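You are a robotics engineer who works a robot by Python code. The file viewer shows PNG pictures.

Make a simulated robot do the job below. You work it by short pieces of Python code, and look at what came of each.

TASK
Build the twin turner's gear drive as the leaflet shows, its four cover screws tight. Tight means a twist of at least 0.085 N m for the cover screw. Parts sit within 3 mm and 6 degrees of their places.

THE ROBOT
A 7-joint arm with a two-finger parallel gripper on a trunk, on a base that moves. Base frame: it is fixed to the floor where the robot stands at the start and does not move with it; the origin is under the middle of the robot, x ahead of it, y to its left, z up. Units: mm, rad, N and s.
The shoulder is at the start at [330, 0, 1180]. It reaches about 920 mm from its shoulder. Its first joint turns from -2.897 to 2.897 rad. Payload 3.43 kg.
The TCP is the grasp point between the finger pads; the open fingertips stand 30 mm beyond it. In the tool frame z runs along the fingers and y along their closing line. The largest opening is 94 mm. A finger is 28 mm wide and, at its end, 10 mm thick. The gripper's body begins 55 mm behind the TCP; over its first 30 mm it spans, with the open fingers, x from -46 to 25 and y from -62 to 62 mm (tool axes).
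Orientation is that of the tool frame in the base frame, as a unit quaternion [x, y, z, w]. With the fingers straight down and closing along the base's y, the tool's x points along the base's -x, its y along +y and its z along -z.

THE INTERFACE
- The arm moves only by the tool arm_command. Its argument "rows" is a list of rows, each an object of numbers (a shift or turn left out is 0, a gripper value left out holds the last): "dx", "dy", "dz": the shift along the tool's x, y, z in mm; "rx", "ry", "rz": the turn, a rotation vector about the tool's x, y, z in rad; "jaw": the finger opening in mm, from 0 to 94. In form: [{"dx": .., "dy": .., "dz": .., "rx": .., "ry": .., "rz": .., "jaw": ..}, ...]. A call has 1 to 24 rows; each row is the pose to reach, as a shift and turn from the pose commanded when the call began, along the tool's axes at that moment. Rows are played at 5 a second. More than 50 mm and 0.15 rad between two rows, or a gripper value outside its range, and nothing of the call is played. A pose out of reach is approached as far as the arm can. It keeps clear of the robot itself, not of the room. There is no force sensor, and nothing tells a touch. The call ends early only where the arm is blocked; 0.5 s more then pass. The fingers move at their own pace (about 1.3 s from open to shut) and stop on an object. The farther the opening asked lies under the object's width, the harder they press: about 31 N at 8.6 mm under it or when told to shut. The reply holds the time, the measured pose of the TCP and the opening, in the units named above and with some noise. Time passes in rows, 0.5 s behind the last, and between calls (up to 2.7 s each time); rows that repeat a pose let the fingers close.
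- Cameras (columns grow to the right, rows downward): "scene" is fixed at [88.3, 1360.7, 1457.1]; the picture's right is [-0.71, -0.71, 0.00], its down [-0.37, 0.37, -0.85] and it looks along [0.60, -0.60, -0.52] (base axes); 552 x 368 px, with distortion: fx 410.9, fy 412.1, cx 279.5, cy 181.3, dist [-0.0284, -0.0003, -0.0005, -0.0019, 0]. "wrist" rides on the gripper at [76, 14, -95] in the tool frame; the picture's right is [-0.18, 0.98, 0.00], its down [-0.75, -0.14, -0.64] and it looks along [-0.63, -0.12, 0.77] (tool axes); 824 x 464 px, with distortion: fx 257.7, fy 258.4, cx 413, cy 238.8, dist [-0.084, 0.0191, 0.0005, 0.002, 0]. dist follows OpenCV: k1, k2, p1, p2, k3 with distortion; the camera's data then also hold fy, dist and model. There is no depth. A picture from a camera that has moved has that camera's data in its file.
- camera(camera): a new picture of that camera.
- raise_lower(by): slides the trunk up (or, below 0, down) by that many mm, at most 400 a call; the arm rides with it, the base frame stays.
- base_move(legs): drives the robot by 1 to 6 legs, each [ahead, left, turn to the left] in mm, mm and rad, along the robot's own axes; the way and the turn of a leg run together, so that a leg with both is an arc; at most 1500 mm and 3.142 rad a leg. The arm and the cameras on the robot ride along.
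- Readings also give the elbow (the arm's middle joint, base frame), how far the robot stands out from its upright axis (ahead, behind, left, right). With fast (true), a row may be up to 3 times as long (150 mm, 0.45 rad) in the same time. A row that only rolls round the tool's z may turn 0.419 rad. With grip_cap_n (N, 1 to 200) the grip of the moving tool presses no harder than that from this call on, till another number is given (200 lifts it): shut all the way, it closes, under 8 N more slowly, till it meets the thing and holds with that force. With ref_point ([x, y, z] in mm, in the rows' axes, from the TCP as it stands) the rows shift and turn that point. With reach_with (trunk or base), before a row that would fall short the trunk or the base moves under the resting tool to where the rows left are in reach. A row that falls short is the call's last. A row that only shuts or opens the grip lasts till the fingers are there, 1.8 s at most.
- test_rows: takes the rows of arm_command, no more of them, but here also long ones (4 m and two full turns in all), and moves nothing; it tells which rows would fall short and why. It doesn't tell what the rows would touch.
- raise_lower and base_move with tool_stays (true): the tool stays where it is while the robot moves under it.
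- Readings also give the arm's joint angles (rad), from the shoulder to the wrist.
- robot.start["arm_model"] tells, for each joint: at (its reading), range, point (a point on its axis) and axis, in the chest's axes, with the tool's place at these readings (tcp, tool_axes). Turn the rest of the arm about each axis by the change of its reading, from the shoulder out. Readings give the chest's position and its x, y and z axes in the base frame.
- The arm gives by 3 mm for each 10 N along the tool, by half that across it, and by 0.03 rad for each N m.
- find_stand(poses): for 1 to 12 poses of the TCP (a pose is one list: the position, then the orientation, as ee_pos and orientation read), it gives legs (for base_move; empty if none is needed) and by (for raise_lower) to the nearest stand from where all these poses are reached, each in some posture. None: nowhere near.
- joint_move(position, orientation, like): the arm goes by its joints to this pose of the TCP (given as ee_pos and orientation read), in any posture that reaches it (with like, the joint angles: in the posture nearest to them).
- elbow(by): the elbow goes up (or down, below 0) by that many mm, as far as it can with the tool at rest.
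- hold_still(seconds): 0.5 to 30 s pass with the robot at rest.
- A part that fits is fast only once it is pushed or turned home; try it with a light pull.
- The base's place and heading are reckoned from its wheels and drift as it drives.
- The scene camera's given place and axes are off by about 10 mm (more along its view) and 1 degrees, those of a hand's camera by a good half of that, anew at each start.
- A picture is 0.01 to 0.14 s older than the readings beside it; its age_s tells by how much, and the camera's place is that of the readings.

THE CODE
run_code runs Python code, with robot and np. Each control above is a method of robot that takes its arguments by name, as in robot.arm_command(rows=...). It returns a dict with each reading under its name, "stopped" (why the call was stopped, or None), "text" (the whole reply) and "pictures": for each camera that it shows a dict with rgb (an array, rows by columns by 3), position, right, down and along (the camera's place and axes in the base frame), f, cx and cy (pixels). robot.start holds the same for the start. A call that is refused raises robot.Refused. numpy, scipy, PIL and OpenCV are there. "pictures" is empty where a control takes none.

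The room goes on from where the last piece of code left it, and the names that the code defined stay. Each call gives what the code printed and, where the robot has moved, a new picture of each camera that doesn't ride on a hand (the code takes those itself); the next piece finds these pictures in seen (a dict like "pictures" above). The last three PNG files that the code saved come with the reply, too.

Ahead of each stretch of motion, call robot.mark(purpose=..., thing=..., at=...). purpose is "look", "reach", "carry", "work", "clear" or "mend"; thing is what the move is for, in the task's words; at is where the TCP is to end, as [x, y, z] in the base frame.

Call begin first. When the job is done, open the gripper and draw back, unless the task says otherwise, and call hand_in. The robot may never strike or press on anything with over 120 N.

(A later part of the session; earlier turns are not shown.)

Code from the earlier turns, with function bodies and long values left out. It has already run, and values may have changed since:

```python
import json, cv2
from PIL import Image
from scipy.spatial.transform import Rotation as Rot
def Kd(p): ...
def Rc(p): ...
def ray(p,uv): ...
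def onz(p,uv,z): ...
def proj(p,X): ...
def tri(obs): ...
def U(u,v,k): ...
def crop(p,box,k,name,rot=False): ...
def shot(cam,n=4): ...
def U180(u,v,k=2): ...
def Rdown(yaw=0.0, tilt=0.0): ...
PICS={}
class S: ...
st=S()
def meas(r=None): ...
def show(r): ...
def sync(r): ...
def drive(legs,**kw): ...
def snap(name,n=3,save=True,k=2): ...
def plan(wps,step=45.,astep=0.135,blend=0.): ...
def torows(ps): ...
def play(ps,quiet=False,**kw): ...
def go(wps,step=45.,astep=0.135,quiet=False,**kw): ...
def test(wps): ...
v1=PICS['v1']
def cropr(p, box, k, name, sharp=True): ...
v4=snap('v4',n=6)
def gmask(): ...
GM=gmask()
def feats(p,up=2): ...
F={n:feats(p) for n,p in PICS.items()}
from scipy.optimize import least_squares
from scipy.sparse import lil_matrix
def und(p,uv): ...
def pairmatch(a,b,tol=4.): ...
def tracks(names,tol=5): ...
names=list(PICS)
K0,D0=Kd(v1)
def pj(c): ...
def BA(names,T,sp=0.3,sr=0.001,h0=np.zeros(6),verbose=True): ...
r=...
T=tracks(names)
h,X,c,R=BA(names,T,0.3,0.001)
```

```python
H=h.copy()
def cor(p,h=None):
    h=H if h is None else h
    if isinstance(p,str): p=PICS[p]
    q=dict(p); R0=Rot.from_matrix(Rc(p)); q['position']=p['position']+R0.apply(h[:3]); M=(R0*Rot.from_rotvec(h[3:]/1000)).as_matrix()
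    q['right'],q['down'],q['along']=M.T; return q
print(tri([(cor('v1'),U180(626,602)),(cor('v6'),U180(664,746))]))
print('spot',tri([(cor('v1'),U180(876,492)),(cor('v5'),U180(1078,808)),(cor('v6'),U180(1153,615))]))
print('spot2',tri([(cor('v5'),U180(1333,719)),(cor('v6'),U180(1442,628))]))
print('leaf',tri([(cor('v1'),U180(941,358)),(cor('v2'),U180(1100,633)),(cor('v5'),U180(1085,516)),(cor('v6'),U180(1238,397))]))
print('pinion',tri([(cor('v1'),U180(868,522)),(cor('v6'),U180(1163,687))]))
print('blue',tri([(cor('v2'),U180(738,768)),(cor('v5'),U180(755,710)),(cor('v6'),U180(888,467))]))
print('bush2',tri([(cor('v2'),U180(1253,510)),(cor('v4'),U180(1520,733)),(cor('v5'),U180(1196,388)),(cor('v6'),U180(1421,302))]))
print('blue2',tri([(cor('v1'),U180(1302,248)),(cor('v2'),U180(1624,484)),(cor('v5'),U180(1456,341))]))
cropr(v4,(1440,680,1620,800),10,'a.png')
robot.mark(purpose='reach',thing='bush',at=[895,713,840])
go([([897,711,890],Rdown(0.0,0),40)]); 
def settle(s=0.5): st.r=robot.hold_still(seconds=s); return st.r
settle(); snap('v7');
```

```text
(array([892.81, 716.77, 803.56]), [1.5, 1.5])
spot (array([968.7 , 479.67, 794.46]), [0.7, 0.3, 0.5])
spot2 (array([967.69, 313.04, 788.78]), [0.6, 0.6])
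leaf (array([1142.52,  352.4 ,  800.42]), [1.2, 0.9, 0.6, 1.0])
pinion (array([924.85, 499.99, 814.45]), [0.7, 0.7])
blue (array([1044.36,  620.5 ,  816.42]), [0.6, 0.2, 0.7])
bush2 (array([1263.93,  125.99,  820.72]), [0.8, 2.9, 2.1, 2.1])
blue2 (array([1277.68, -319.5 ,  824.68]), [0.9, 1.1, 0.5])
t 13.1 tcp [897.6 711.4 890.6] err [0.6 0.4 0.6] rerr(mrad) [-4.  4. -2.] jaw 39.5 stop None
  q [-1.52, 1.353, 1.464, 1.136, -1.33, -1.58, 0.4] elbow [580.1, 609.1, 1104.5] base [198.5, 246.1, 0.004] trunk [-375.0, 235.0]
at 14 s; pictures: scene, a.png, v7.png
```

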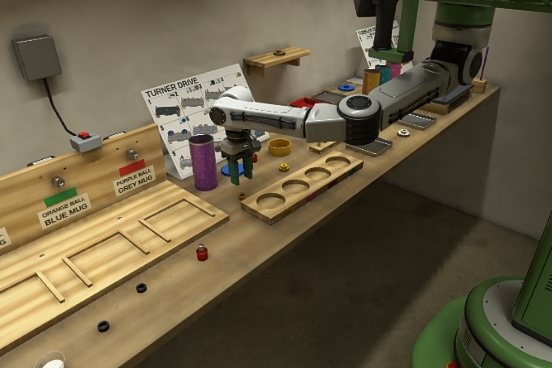

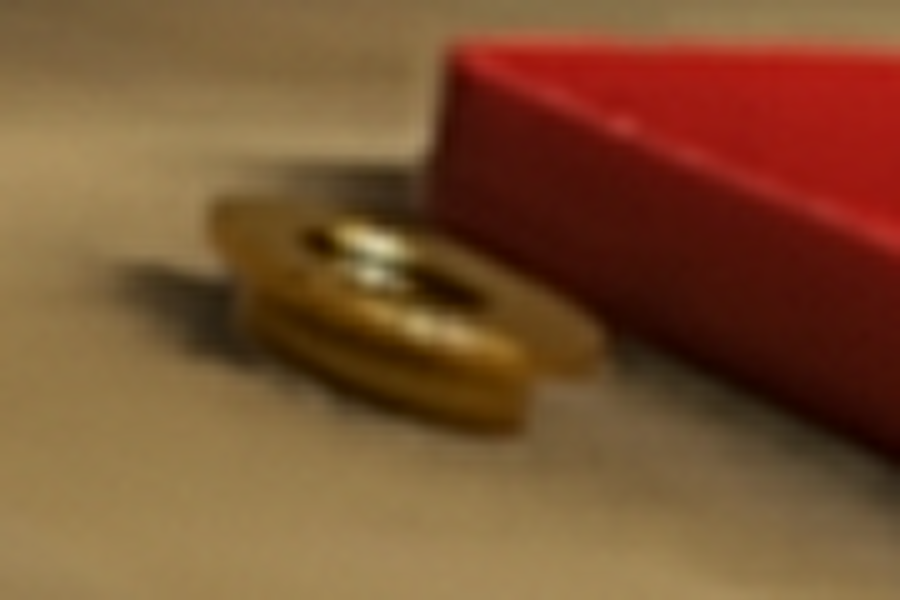

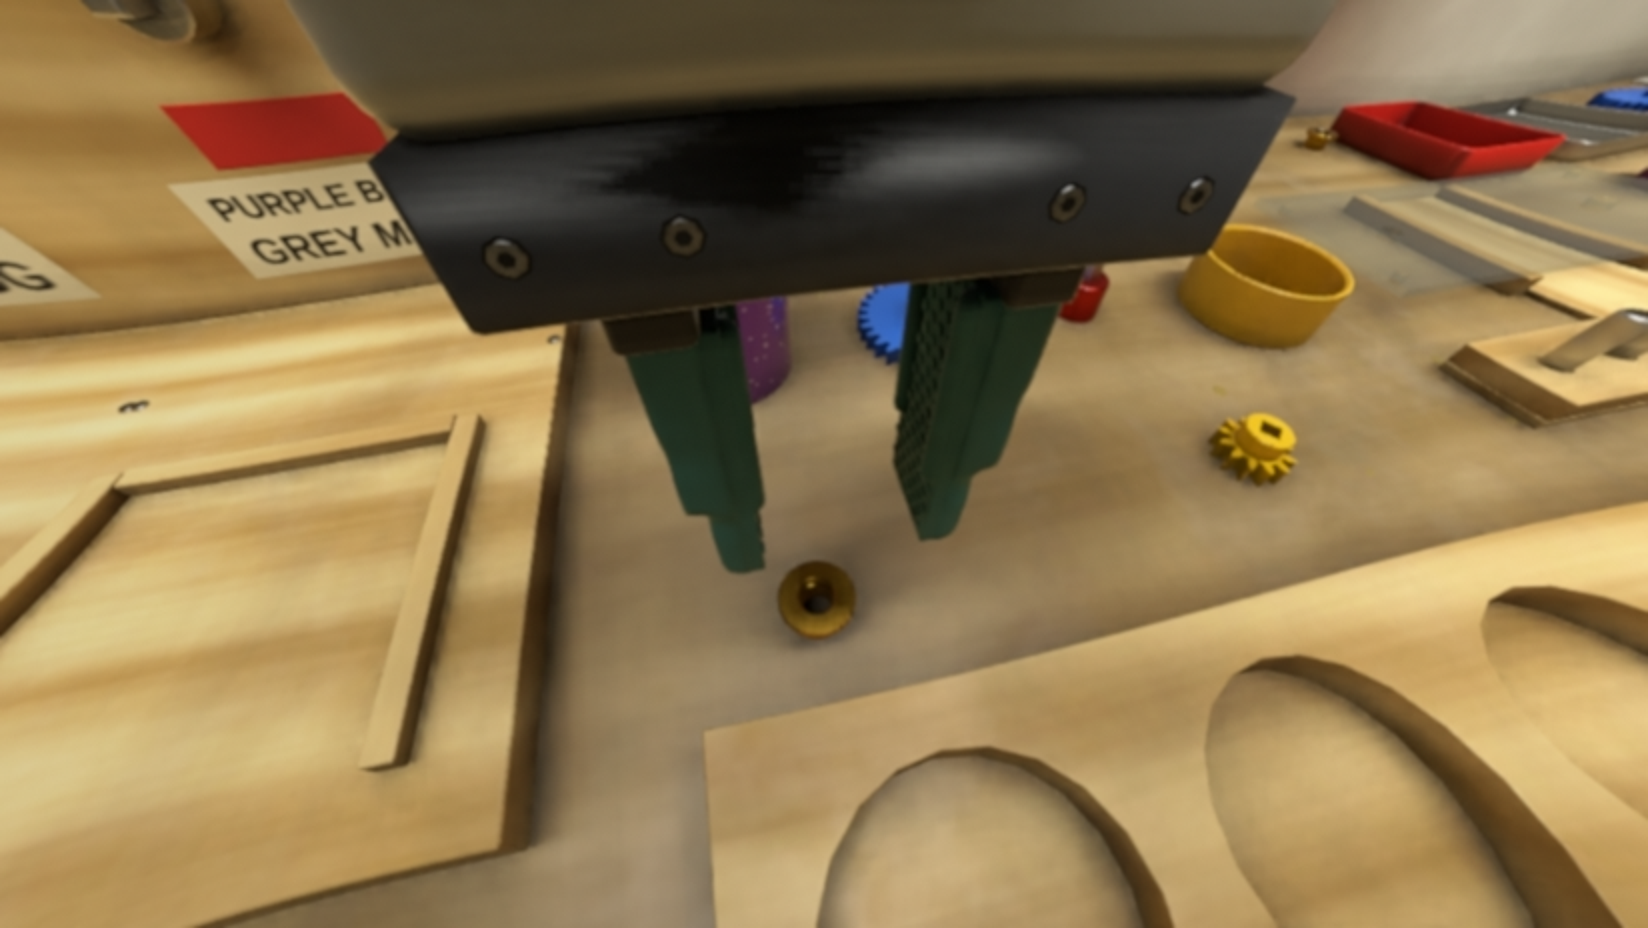

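```python
def zoom(p,box,k,name,grid=10,gamma=1.0,marks=None):
    """box in the 180-turned picture, native pixels; ticks labelled in those"""
    if isinstance(p,str): p=PICS[p]
    a=p['rgb'][::-1,::-1]; x0,y0,x1,y1=[int(v) for v in box]; x0=max(x0,0);y0=max(y0,0)
    im=cv2.resize(a[y0:y1,x0:x1].astype(np.float32),None,fx=k,fy=k,interpolation=cv2.INTER_CUBIC)
    im=im+0.8*(im-cv2.GaussianBlur(im,(0,0),k*1.0)); im=(255*(np.clip(im,0,255)/255)**gamma).astype(np.uint8).copy()
    if grid:
        for x in range(-(-x0//grid)*grid,x1,grid):
            X=int((x-x0+.5)*k); cv2.line(im,(X,0),(X,8),(255,255,255),1); cv2.putText(im,str(x),(X-12,20),0,0.4,(255,255,255),1)
        for y in range(-(-y0//grid)*grid,y1,grid):
            Y=int((y-y0+.5)*k); cv2.line(im,(0,Y),(8,Y),(255,255,255),1); cv2.putText(im,str(y),(10,Y+4),0,0.4,(255,255,255),1)
    for uv,col in (marks or []):
        for u,v in np.atleast_2d(uv):
            cv2.circle(im,(int(round((823-u-x0+.5)*k*8-4)),int(round((463-v-y0+.5)*k*8-4))),8,col,-1,cv2.LINE_AA,3)
    if name: Image.fromarray(im).save(name)
    return im
zoom('v7',(330,190,510,330),9,'a.png',gamma=0.7)
a=zoom('v3',(260,200,350,310),9,None,gamma=0.7);b=zoom('v3',(480,170,570,280),9,None,gamma=0.7);Image.fromarray(np.hstack([a,b])).save('b.png')
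print(PICS['v7']['jaw'])
```

```text
39.5
at 14 s; pictures: a.png, b.png
```

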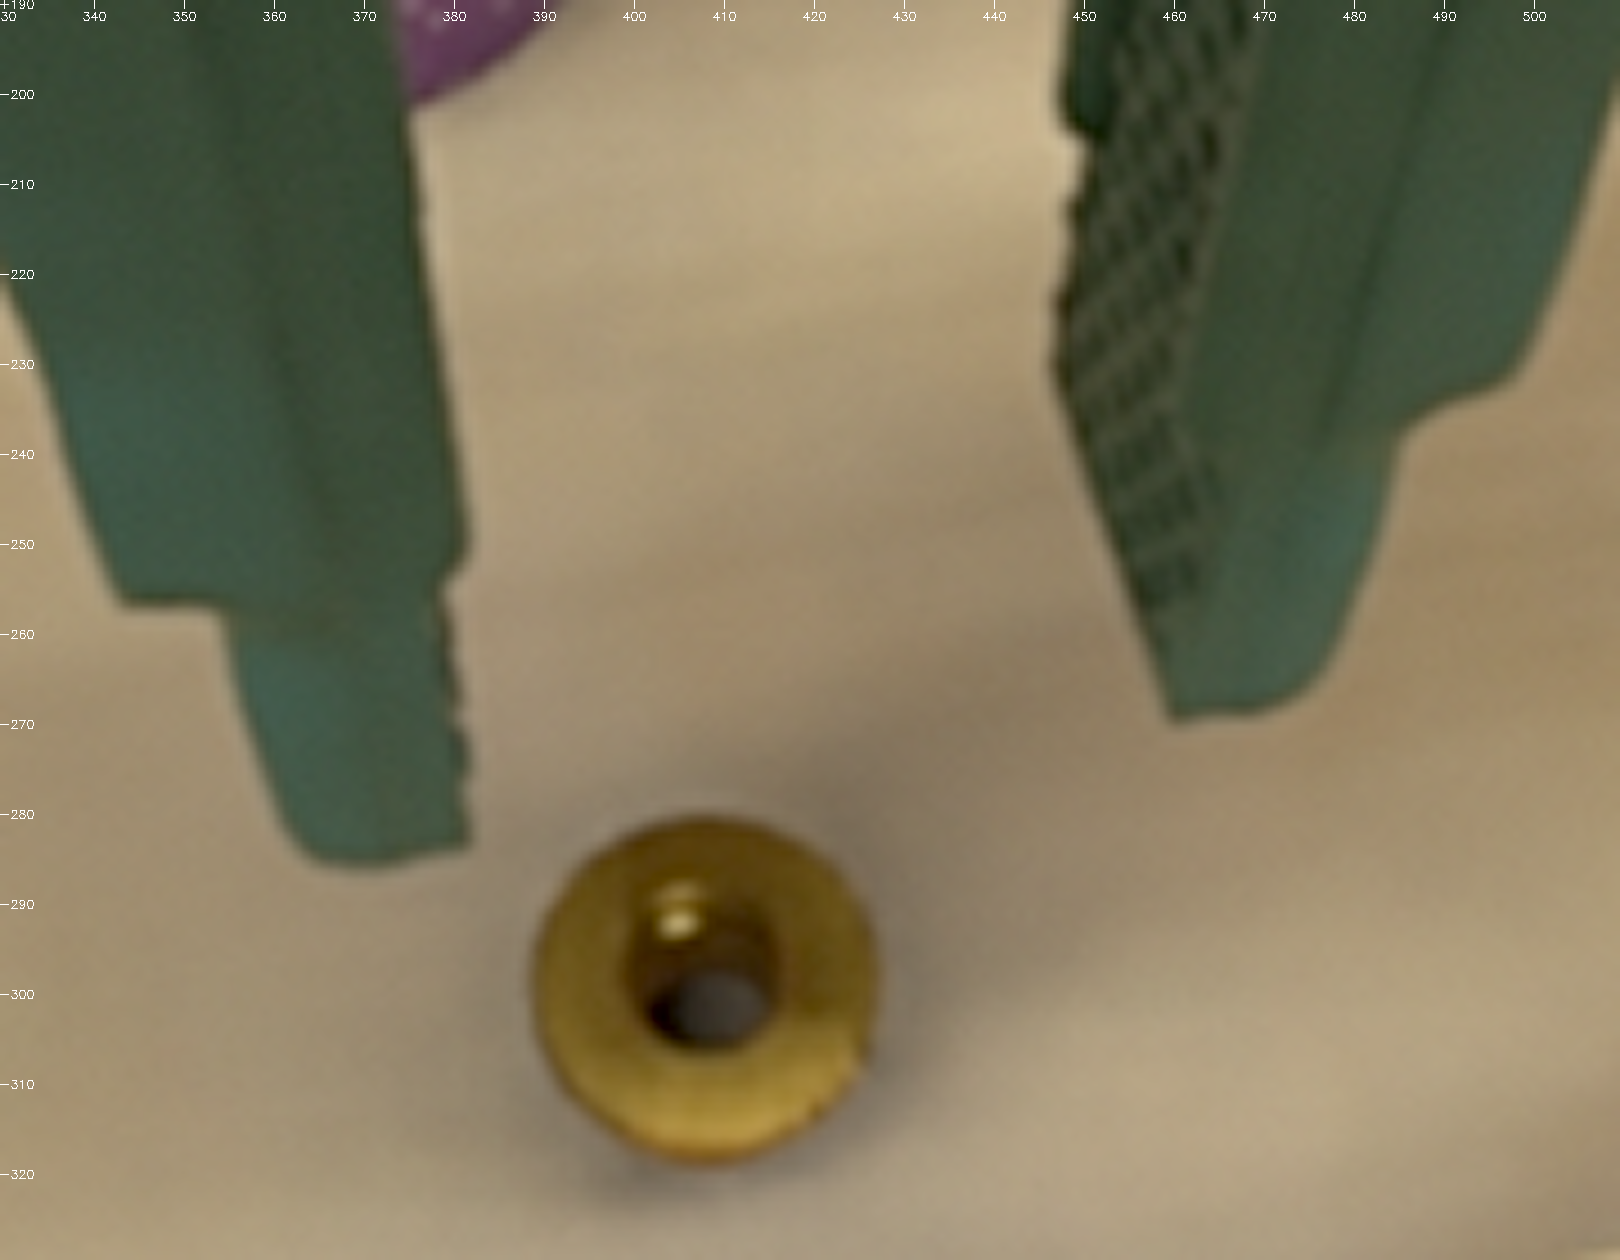

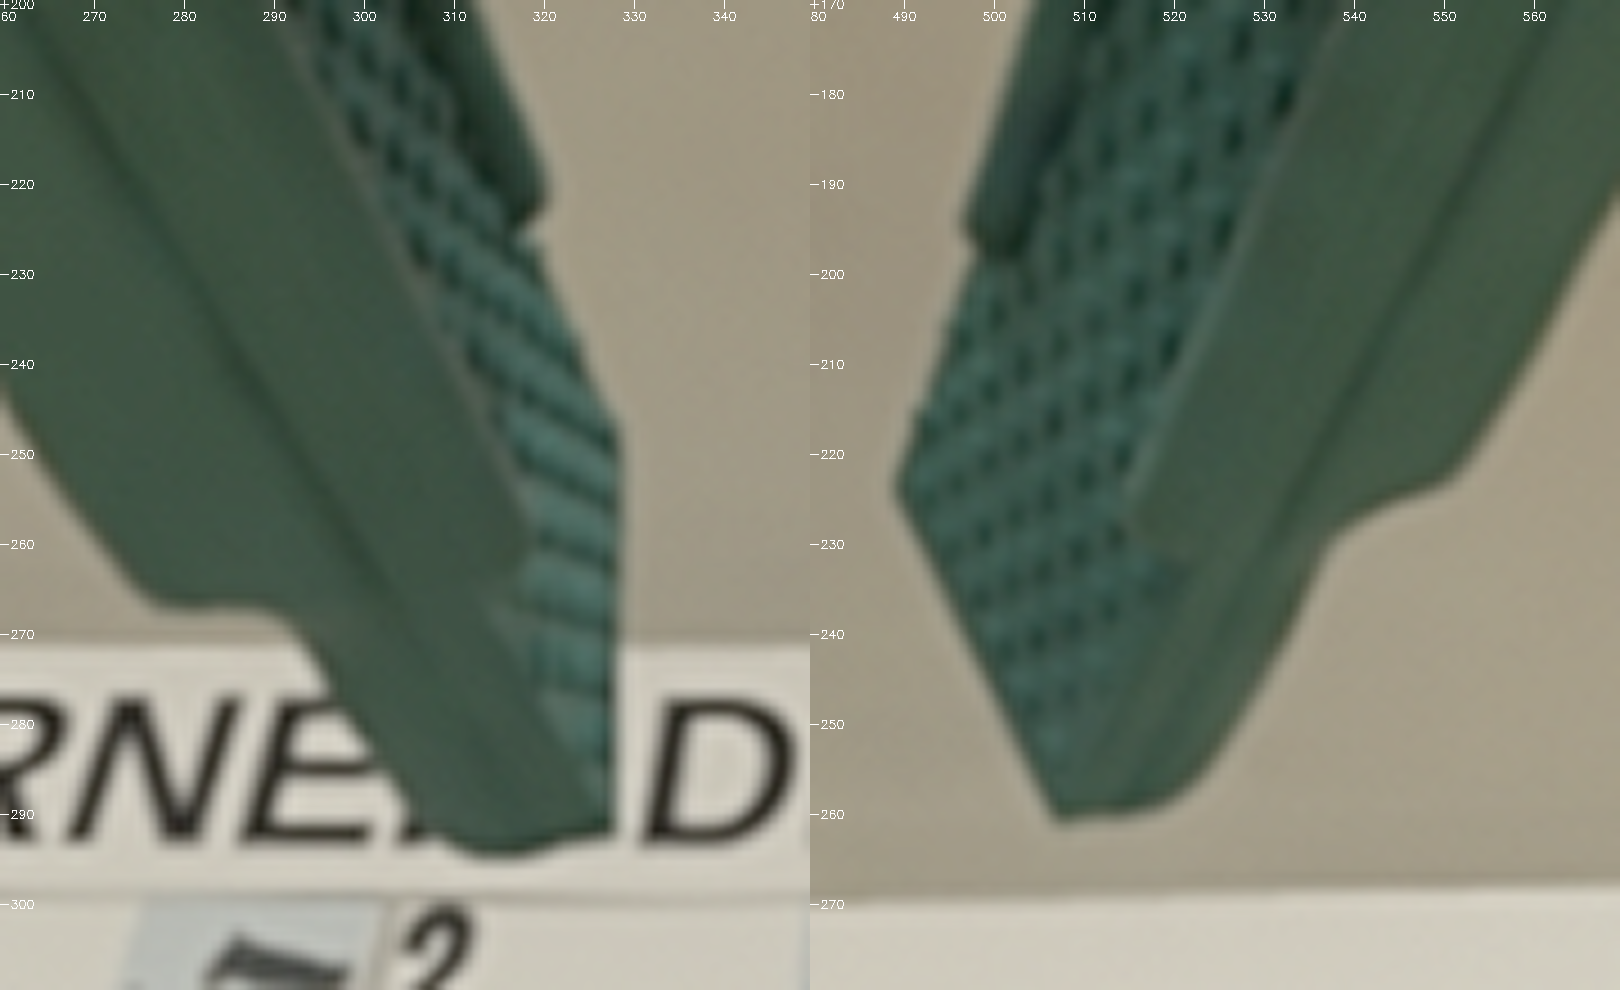

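```python
def N(u,v): return np.array([823-u,463-v],float)
RM0=Rot.concatenate([p['tcp'][1].inv()*Rot.from_matrix(Rc(p)) for p in PICS.values()]).mean()
print(RM0.as_matrix().T.round(4).tolist())
obs=[((14,46.9,30),N(327.8,292.2)),((-14,46.9,30),N(328.7,248.5)),((14,-46.9,30),N(507,261.3)),((-14,-46.9,30),N(488.7,224)),((14,19.75,30),N(382,283.8)),((14,-19.75,30),N(459.6,270.2)),((-14,-19.75,30),N(446.3,231.5))]
PX=np.array([o[0] for o in obs],float);PU=np.array([o[1] for o in obs])
def f(x,sw,sr):
    Rr=RM0*Rot.from_rotvec(x[3:6]/1000); P=PX.copy(); P[:,0]*=(14+x[6])/14; P[:,1]+=np.sign(P[:,1])*x[7]
    return np.r_[((pj(Rr.inv().apply(P-x[:3]))-PU)/0.4).ravel(),(x[3:6]-H[3:])/sr,x[6]/sw,x[7]/1.]
for sw,sr in((0.1,2),(2,2),(2,10)):
    o=least_squares(f,np.r_[76,14,-95,0,0,0,0,0],args=(sw,sr)); print(o.x,o.fun[:14]*0.4,np.sqrt(np.diag(np.linalg.inv(o.jac.T@o.jac))))
print('BA says',np.array([76,14,-95])+RM0.apply(H[:3]))
F['v7']=feats(PICS['v7'])
```

```text
[[-0.1843, 0.9829, -0.0012], [-0.7535, -0.1421, -0.6419], [-0.6311, -0.1173, 0.7668]]
[ 76.63  17.47 -90.55  -0.23   1.95   1.91  -0.22   1.25] [-0.47 -0.39 -0.05  0.18  0.11 -0.46  0.24  0.01  0.43 -0.08 -0.4  -0.11
  0.22  0.96] [0.46 0.32 0.68 1.97 1.93 1.47 0.08 0.21]
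[ 75.61  17.31 -89.24   0.43   1.76   1.95  -0.6    0.84] [-0.26 -0.16  0.16 -0.27 -0.03 -0.17 -0.18 -0.29  0.07  0.24 -0.05  0.09
  0.33  0.56] [0.53 0.31 0.76 1.98 1.93 1.47 0.13 0.24]
[ 75.76  17.3  -89.13  -0.82   2.05   1.46  -0.59   0.84] [-0.24 -0.11  0.14 -0.21 -0.05 -0.23 -0.19 -0.34  0.08  0.27 -0.04  0.06
  0.32  0.54] [1.18 0.96 1.   8.69 6.45 2.54 0.14 0.24]
BA says [ 76.76  16.7  -90.9 ]
at 14 s; pictures: none, as the robot has not moved
```

```python
from scipy.ndimage import map_coordinates
TC=np.array([76.4,17.3,-90.2]); H=np.r_[RM0.inv().apply(TC-[76,14,-95]),0.3,1.8,2.2]; RM=RM0*Rot.from_rotvec(H[3:]/1000)
def tool(p):
    q=cor(p); R=Rot.from_matrix(Rc(q))*RM.inv(); return q['position']-R.apply(TC),R
def toolcam(p):
    "the picture with the camera expressed in a tool-fixed frame that has z up: (-x,y,-z)"
    if isinstance(p,str): p=PICS[p]
    q=dict(p); Fl=Rdown().inv(); q['position']=Fl.apply(TC); q['right'],q['down'],q['along']=(Fl*RM).as_matrix().T; return q
def P2(q,X): return pj((np.asarray(X,float)-q['position'])@Rc(q))
def circ(c,r,z,a):
    a=np.asarray(a); return np.c_[c[0]+r*np.cos(a),c[1]+r*np.sin(a),np.full(len(a),float(z))],np.c_[-np.sin(a),np.cos(a),0*a]
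def arc(q,c,r,z,part='all',n=36,half=80):
    a0=np.arctan2(q['position'][1]-c[1],q['position'][0]-c[0])
    if part=='all': a=np.linspace(0,2*np.pi,n,endpoint=False)
    elif part=='near': a=np.radians(np.linspace(-half,half,n//2))
    elif part=='far': a=np.pi+np.radians(np.linspace(-half,half,n//2))
    else: a=np.radians(np.linspace(part[0],part[1],max(4,int(n*abs(part[1]-part[0])/360))))
    return circ(c,r,z,a0+a)
def seg(A,B,n=10):
    A=np.array(A,float);B=np.array(B,float); t=np.linspace(0,1,n)[:,None]; return A+t*(B-A),np.tile((B-A)/np.linalg.norm(B-A),(n,1))
def sides(q,c,r,z0,z1,n=8,which=(1,-1)):
    d=q['position'][:2]-np.array(c[:2]); a0=np.arctan2(d[1],d[0]); b=np.arccos(min(r/np.linalg.norm(d),.99)); o=[]
    for s in which:
        e=np.array(c[:2])+r*np.array([np.cos(a0+s*b),np.sin(a0+s*b)]); o.append(seg([*e,z0],[*e,z1],n))
    return cat(o)
def cat(l): return np.vstack([a for a,b in l]),np.vstack([b for a,b in l])
def edgeimg(q):
    if '_e' not in q: q['_e']=np.stack([cv2.GaussianBlur(q['rgb'][...,i].astype(np.float32),(0,0),0.5) for i in range(3)])
    return q['_e']
def findedges(q,X,Tn,rng,minG=4):
    uv=P2(q,X); t=P2(q,X+0.05*Tn)-uv; t/=np.linalg.norm(t,axis=1)[:,None]+1e-12; n=np.c_[t[:,1],-t[:,0]]
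    s=np.arange(-rng-0.5,rng+0.51,0.125); im=edgeimg(q); prof=0
    for o in(-0.6,0,0.6):
        P=uv[:,None]+s[None,:,None]*n[:,None]+o*t[:,None]
        prof=prof+np.stack([map_coordinates(c,[P[...,1],P[...,0]],order=1,mode='nearest') for c in im],-1)/3
    g=np.linalg.norm(prof[:,8:]-prof[:,:-8],axis=-1); s=s[4:-4]
    g=cv2.GaussianBlur(g.astype(np.float32),(7,1),1.5,borderType=cv2.BORDER_REPLICATE)
    loc=(g[:,1:-1]>=g[:,:-2])&(g[:,1:-1]>g[:,2:]); sc=np.where(loc,g[:,1:-1]*np.exp(-0.5*(s[1:-1]/(rng*0.9))**2),0); i=sc.argmax(1)+1; G=g[np.arange(len(i)),i]
    ok=(sc.max(1)>0)&(G>minG)&(uv[:,0]>2)&(uv[:,0]<821)&(uv[:,1]>2)&(uv[:,1]<461)
    if 'mask' in q: ok&=q['mask'][np.clip(uv[:,1].round().astype(int),0,463),np.clip(uv[:,0].round().astype(int),0,823)]>0
    return uv+s[i][:,None]*n,n,ok*np.minimum(1,G/15)
def efit(views,model,x0,sig,rngs=(4,2.5,1.5,1.2),box=None,k=8,name='fit.png',gamma=0.75,verbose=True,minG=4):
    x0=np.array(x0,float); x=x0.copy(); sig=np.array(sig,float)
    for rng in rngs:
        E=[findedges(q,*model(x,q),rng,minG) for q in views]
        def f(x): return np.concatenate([((P2(q,model(x,q)[0])-e)*n).sum(1)*w/0.35 for q,(e,n,w) in zip(views,E)])
        def g(x):
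            r=f(x); c=max(rng/1.5,1); return np.r_[np.sign(r)*c*np.sqrt(np.log1p((r/c)**2)),(x-x0)/sig]
        o=least_squares(g,x,method='lm',x_scale=np.minimum(sig,1),diff_step=None); x=o.x
    r=f(x)*0.35; w=np.concatenate([e[2] for e in E]); sd=np.sqrt(np.diag(np.linalg.inv(o.jac.T@o.jac)))
    if verbose: print('fit',x,'sd',sd,'med px %.2f'%np.median(np.abs(r[w>0.3])),'n',(w>0.3).sum(),'/',len(w))
    if name:
        ims=[]
        for q,(e,n,w) in zip(views,E):
            uv=P2(q,model(x,q)[0]); c=N(*((uv.min(0)+uv.max(0))/2)); hw=box or (int(np.ptp(uv[:,0])/2+12),int(np.ptp(uv[:,1])/2+12))
            x0_=int(np.clip(c[0]-hw[0],0,max(0,824-2*hw[0]))); y0_=int(np.clip(c[1]-hw[1],0,max(0,464-2*hw[1])))
            kk=max(1,min(k,1600//(2*hw[0]*len(views)) if len(views)<4 else 3))
            ims.append(zoom(q,(x0_,y0_,min(824,x0_+2*hw[0]),min(464,y0_+2*hw[1])),kk,None,gamma=gamma,grid=10 if kk>3 else 50,marks=[(uv,(255,0,255)),(e[w>0.3],(0,255,0))]))
        hh=max(i.shape[0] for i in ims); Image.fromarray(np.hstack([np.pad(i,((0,hh-i.shape[0]),(0,4),(0,0))) for i in ims])).save(name)
    return x
print(tool('v7')[0],(tool('v7')[1]*st.R.inv()).as_rotvec()*1000)
X,e=tri([(cor('v6'),U180(664,746)),(cor('v7'),N(408,298.5))]);print(X,e)
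def mb(x,q): return cat([arc(q,x[:2],x[3],x[2],'far',half=100),arc(q,x[:2],x[3],x[2]-x[4],'near',half=70)])
xb=efit([cor('v6'),cor('v7')],mb,[*X,12,2],[5,5,5,3,0.7],box=(35,35),k=10)
```

```text
[895.87 709.48 889.08] [-2.4   3.3  -1.25]
[890.59 715.25 815.38] [0.1, 0.1]
fit [890.89 714.83 816.36  12.74   1.47] sd [0.09 0.07 0.32 0.08 0.46] med px 0.14 n 69 / 72
at 14 s; pictures: fit.png
```

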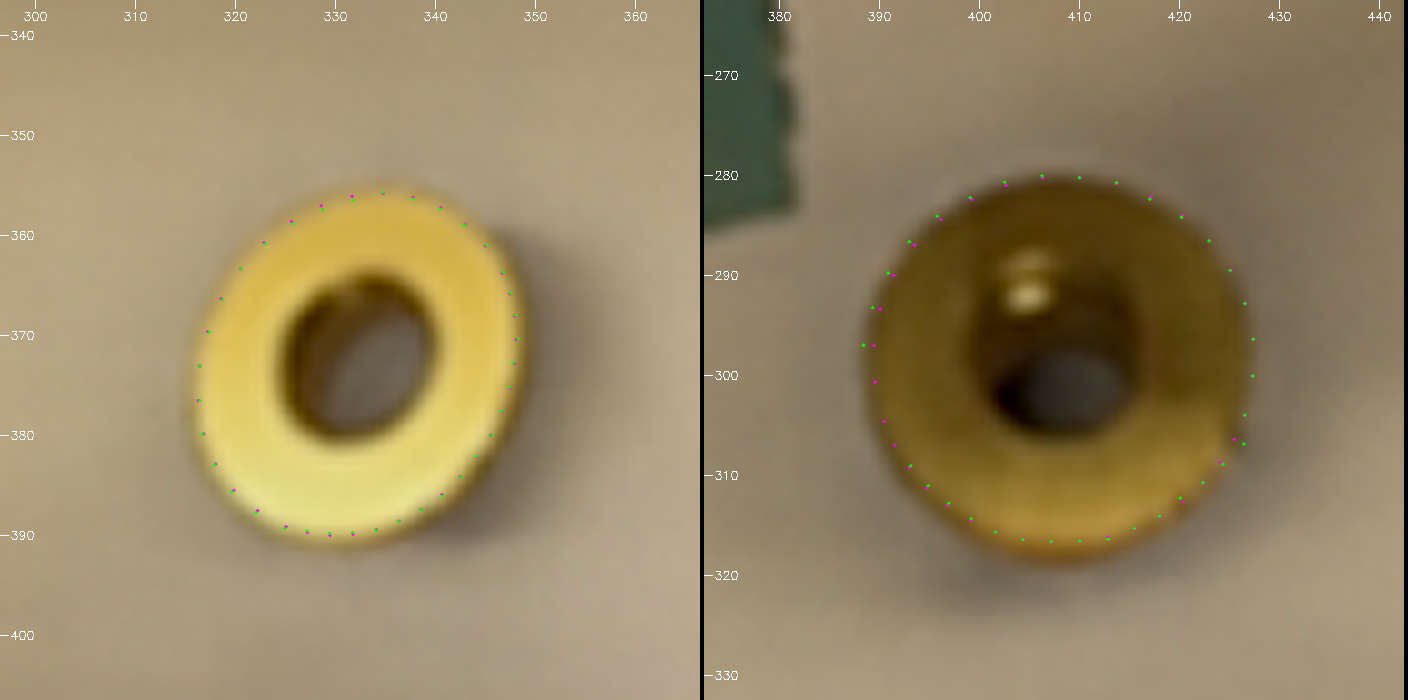

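```python
def ortho(q,c,half,z,res=0.25,ang=0):
    """top view on the plane z; image up=+x, left=+y (turned by ang)"""
    hx,hy=(half,half) if np.isscalar(half) else half
    a=np.arange(hx,-hx,-res);b=np.arange(hy,-hy,-res); A,B=np.meshgrid(a,b,indexing='ij'); ca,sa=np.cos(ang),np.sin(ang)
    uv=P2(q,np.stack([c[0]+A*ca-B*sa,c[1]+A*sa+B*ca,A*0+z],-1)).astype(np.float32)
    return cv2.remap(q['rgb'],uv[...,0],uv[...,1],cv2.INTER_CUBIC)
def band(im,s1,s2):
    g=np.log(im.astype(np.float32).mean(-1)+10); return cv2.GaussianBlur(g,(0,0),s1)-cv2.GaussianBlur(g,(0,0),s2)
for c,half,pr in(((970,480),14,('v5','v6')),((970,480),14,('v5','v7')),((970,480),14,('v6','v7')),((935,615),25,('v6','v7')),((880,650),22,('v6','v7')),((970,480),14,('v1','v7'))):
    zs=np.arange(785,815,0.5);sc=[]
    for z in zs:
        a,b=[band(ortho(cor(n),c,half,z,0.5),2,10) for n in pr]; sc.append(np.corrcoef(a.ravel(),b.ravel())[0,1])
    print(c,pr,zs[np.argmax(sc)],round(max(sc),2))
def mring(x,q): return cat([arc(q,x[:2],x[3],x[2],'far',half=100),arc(q,x[:2],x[3],x[4],'near',half=60)])
efit([cor(n) for n in('v2','v5','v6','v7')],mring,[1046,405,835,46,800],[10,10,10,5,10],rngs=(7,5,3,2,1.5),name='a.png')
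def mb2(x,q): return cat([arc(q,x[:2],13,x[2],'far',half=100),arc(q,x[:2],13,x[2]-x[3],(60,85),n=72),arc(q,x[:2],13,x[2]-x[3],(-85,-60),n=72),arc(q,x[:2],x[4],x[5],'near',half=70)])
X=onz(cor('v4'),U180(1520,733),816);print(X)
efit([cor('v4')],mb2,[X[0],X[1],816,3,9,802],[10,10,0.01,1,2,3],box=(35,25),k=14,name='b.png');
```

```text
(970, 480) ('v5', 'v6') 792.0 0.9
(970, 480) ('v5', 'v7') 799.0 0.84
(970, 480) ('v6', 'v7') 801.0 0.94
(935, 615) ('v6', 'v7') 785.0 0.19
(880, 650) ('v6', 'v7') 814.0 0.5
(970, 480) ('v1', 'v7') 798.5 0.68
fit [1066.34  381.82  814.42   52.87  778.93] sd [0.41 0.55 0.47 0.34 0.57] med px 0.36 n 61 / 144
[1270.16  113.51  816.  ]
fit [1269.71  115.06  816.      3.64    8.45  799.74] sd [0.3  0.47 0.01 0.32 0.54 0.46] med px 0.16 n 42 / 46
at 14 s; pictures: a.png, b.png
```

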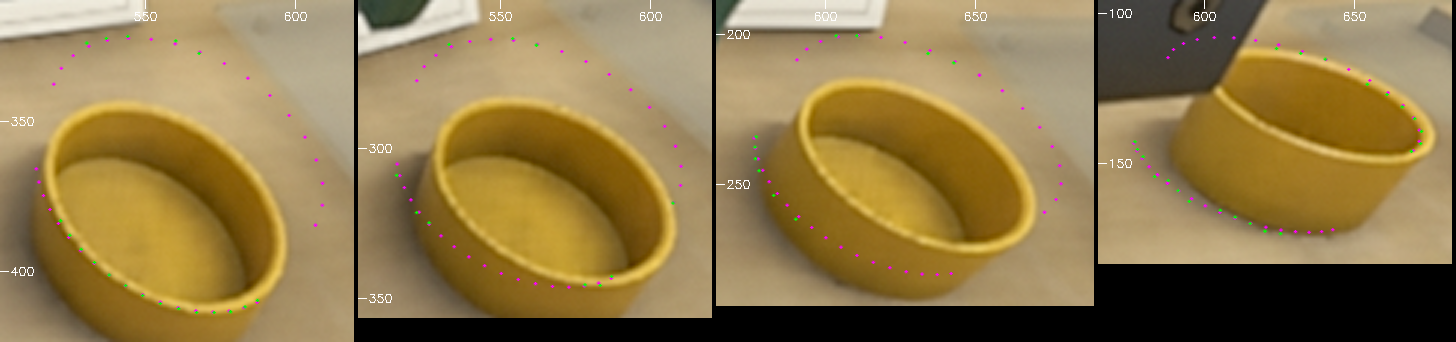

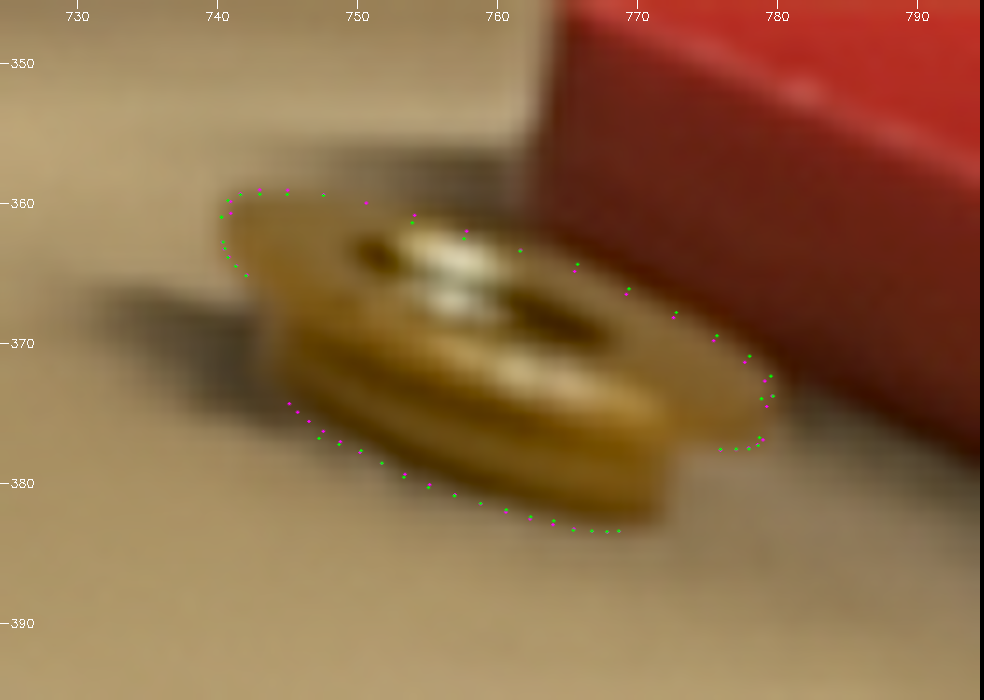

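```python
st.op=np.zeros(3); st.oR=Rot.identity()
def look(name,n=3,save=False,wait=0.5,quiet=False):
    if wait: settle(wait)
    p=snap(name,n,save); tp,tR=tool(p); st.op=tp-st.p; st.oR=tR*st.R.inv(); st.tp,st.tR=tp,tR
    if not quiet: print(name,'tool',tp,'off',st.op,st.oR.as_rotvec()*1000,'yaw/tilt',(tR*Rdown().inv()).as_rotvec()*1000,'jaw',p['jaw'])
    return cor(p)
def W(p,R=None,j=None,sp=None):
    "waypoint for the true tool pose"
    w=(np.array(p,float)-st.op,None if R is None else st.oR.inv()*R,j)
    return w if sp is None else w+(sp,)
tp,tR=tool('v7'); st.op=tp-st.p; st.oR=tR*st.R.inv()
go([W([890.7,714.9,855],Rdown(0),40,25),W([890.7,714.9,842],Rdown(0),40,8)])
q=look('g1',save=True)
xb=efit([q],mb,[890.9,714.8,816,13,3],[2,2,0.3,0.1,0.5],box=(80,55),k=9)
```

```text
t 14.6 tcp [892.5 717.7 841.6] err [ 0.67  1.28 -1.32] rerr(mrad) [ 1.61  1.3  -5.25] jaw 39.5 stop None
  q [-1.524, 1.292, 1.503, 1.094, -1.288, -1.497, 0.433] elbow [584.5, 604.1, 1082.8] base [198.5, 246.2, 0.004] trunk [-375.0, 235.0]
g1 tool [890.79 716.8  842.67] off [-1.04  0.38 -0.24] [ 1.71  0.26 -1.12] yaw/tilt [ 4.11 -3.04  0.13] jaw 39.5
fit [890.6  717.   816.12  13.13   3.5 ] sd [0.23 0.1  0.29 0.07 0.35] med px 0.21 n 30 / 36
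at 15 s; pictures: scene, g1.png, fit.png
```

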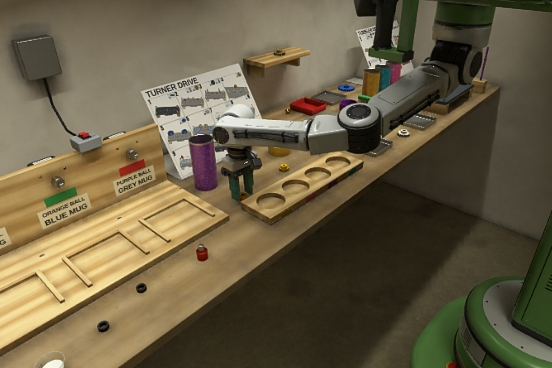

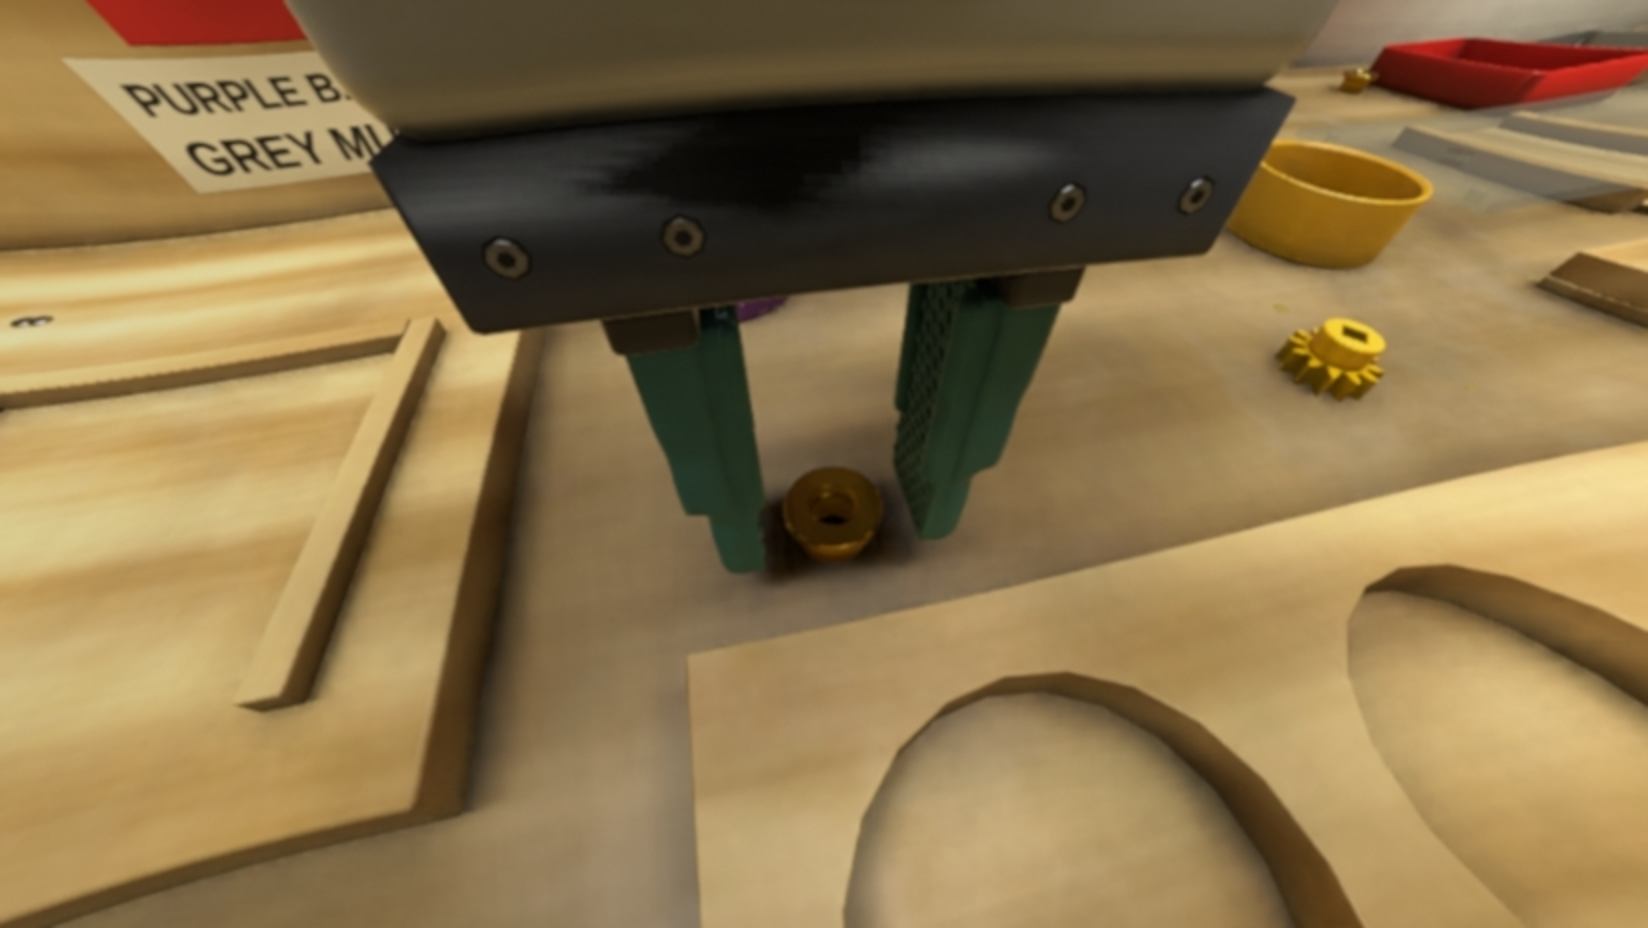

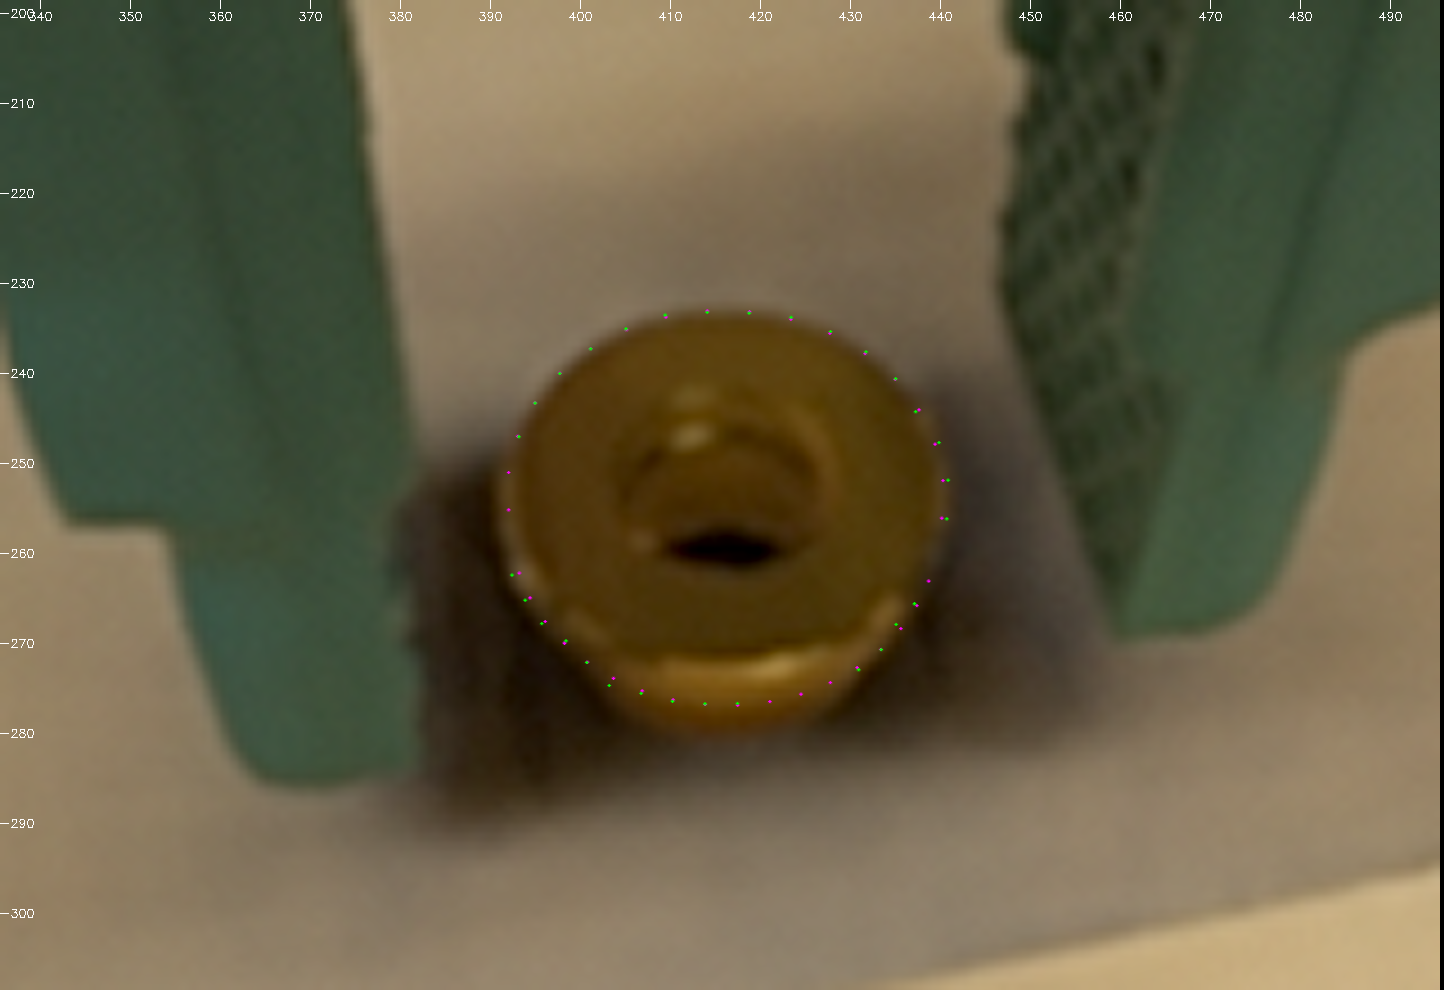

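```python
def gmask2():
    m=np.full((928,1648),255,np.uint8)
    cv2.fillPoly(m,[np.array([(270,0),(1360,0),(1310,100),(1260,250),(1130,450),(1050,535),(900,560),(760,590),(610,605),(540,545),(420,395),(360,325),(355,150)])],0)
    return cv2.resize(m,(824,464))[::-1,::-1].copy()
GM0=GM; GM=gmask2()
for n in('v7','g1'): F[n]=feats(PICS[n])
names=['v1','v2','v3','v4','v5','v6','v7','g1']; T=tracks(names); h,X,c,R=BA(names,T,0.7,0.002)
for i,n in enumerate(names):
    p=PICS[n]; Rt=Rot.from_matrix(R[i])*(RM0*Rot.from_rotvec(h[3:]/1000)).inv(); pt=c[i]-Rt.apply(np.array([76,14,-95])+RM0.apply(h[:3]))
    q=cor(p,h); Rq=Rot.from_matrix(Rc(q))*(RM0*Rot.from_rotvec(h[3:]/1000)).inv(); pq=q['position']-Rq.apply(np.array([76,14,-95])+RM0.apply(h[:3]))
    print(n,'true-cmd',pt-p['cmd'][0],(Rt*p['cmd'][1].inv()).as_rotvec()*1000,'true-cam',pt-pq,(Rt*Rq.inv()).as_rotvec()*1000,'true-ee',pt-p['tcp'][0],(Rt*p['tcp'][1].inv()).as_rotvec()*1000)
```

```text
cost 1419.1674220435882 h [ 1.91 -2.38  2.06  1.83  1.91  5.01] sd [2.44 1.08 1.03 3.15 1.93 1.97] median px 0.11564105284825867
v1 95 [ 0.28  0.78  0.05 -0.52  1.17 -0.35] 0.17
v2 443 [ 0.06  0.24 -0.17 -0.79 -0.19  0.11] 0.14
v3 188 [-0.15 -0.94  0.05  1.26 -0.75  0.2 ] 0.08
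v4 317 [ 0.26  0.57  0.32 -0.94  0.81  1.95] 0.09
v5 355 [-0.18 -0.39 -0.56 -0.26  0.2   1.31] 0.12
v6 184 [-0.35 -0.29  0.82 -0.19 -0.33 -1.68] 0.13
v7 146 [-0.08  0.52  0.39  1.07  0.4  -1.7 ] 0.13
g1 107 [ 0.17 -0.5  -0.88  0.47 -1.22  0.41] 0.1
v1 true-cmd [-1.48  0.18 -0.03] [-0.67 -0.09  0.23] true-cam [0.36 0.91 0.09] [ 0.57 -0.64  1.02] true-ee [-1.48  0.18 -0.03] [-0.67 -0.09  0.23]
v2 true-cmd [-2.24  0.42 -0.77] [-3.49  2.77 -5.54] true-cam [ 0.1   0.22 -0.09] [-0.01 -0.78 -0.23] true-ee [-1.64 -0.98 -0.77] [-0.97 -1.28 -2.88]
v3 true-cmd [-1.37 -0.78 -0.23] [-1.91  3.63  0.49] true-cam [-0.12 -1.02 -0.1 ] [ 0.28  1.27 -0.69] true-ee [-0.87 -1.08 -0.33] [0.99 2.04 1.54]
v4 true-cmd [-1.82 -0.86 -0.31] [-1.14  2.23  3.53] true-cam [0.27 0.67 0.43] [ 2.07 -0.88  0.52] true-ee [-2.02 -2.96 -0.21] [ 1.73 -1.21  2.04]
v5 true-cmd [-0.97 -0.28 -0.72] [-3.69 -5.88  0.26] true-cam [-0.16 -0.37 -0.53] [ 1.11 -0.52 -0.57] true-ee [-1.07 -0.48 -1.52] [ 1.51 -0.99  1.38]
v6 true-cmd [-1.73 -1.06  0.22] [-4.16 -0.11  0.15] true-cam [-0.33 -0.33  0.84] [-1.36 -0.29  1.01] true-ee [-2.13 -2.36 -1.88] [-2.03  0.56  1.49]
v7 true-cmd [-1.29 -0.93 -0.61] [-2.97  4.48  0.32] true-cam [-0.16  0.59  0.31] [-0.56  1.19  1.57] true-ee [-1.79 -1.23 -1.61] [-0.97  0.48  0.32]
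g1 true-cmd [-0.95 -0.26 -1.16] [ 1.14  0.86 -2.21] true-cam [ 0.09 -0.63 -0.92] [-0.57  0.6  -1.09] true-ee [-1.52 -1.53 -0.05] [-2.47 -0.44  3.03]
at 15 s; pictures: none, as the robot has not moved
```

```python
def grip(j,**kw): return play([(st.p,st.R,j)],**kw)
grip(14)
q=look('g2',wait=0); print(st.r['grip_width'])
robot.mark(purpose='carry',thing='bush',at=[860,-450,900])
go([(st.p+[0,0,30],None,None,30),([860,560,1030],Rdown(0))])
q=look('c1',save=True)
t=toolcam('c1'); xh=efit([t],mb,[0,0,-26.5,13,3.5],[2,2,1,0.1,0.3],box=(60,50),k=9)
```

```text
t 15.9 tcp [892.6 717.9 841.5] err [ 0.77  1.48 -1.42] rerr(mrad) [ 3.61  1.3  -5.24] jaw 25.4 stop None
  q [-1.524, 1.292, 1.503, 1.093, -1.288, -1.497, 0.433] elbow [584.5, 604.1, 1082.8] base [198.5, 246.2, 0.004] trunk [-375.0, 235.0]
g2 tool [890.89 716.99 842.38] off [-0.94  0.57 -0.54] [ 1.64  0.26 -1.11] yaw/tilt [ 4.04 -3.04  0.13] jaw 25.4
25.4
t 17.7 tcp [ 860.3  560.5 1028.8] err [ 0.3  0.5 -1.2] rerr(mrad) [ 4. -0. -4.] jaw 25.4 stop None
  q [-1.627, 1.52, 1.353, 1.747, -1.553, -1.792, -0.11] elbow [539.5, 623.2, 1163.0] base [198.5, 246.2, 0.004] trunk [-375.0, 235.0]
c1 tool [ 859.37  559.62 1028.75] off [-0.63 -0.38 -1.25] [ 0.07  3.29 -1.14] yaw/tilt [ 0.07  3.29 -1.14] jaw 25.4
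fit [  0.45  -0.09 -27.13  12.94   3.53] sd [0.49 0.16 0.72 0.08 0.27] med px 0.14 n 22 / 36
at 18 s; pictures: scene, c1.png, fit.png
```

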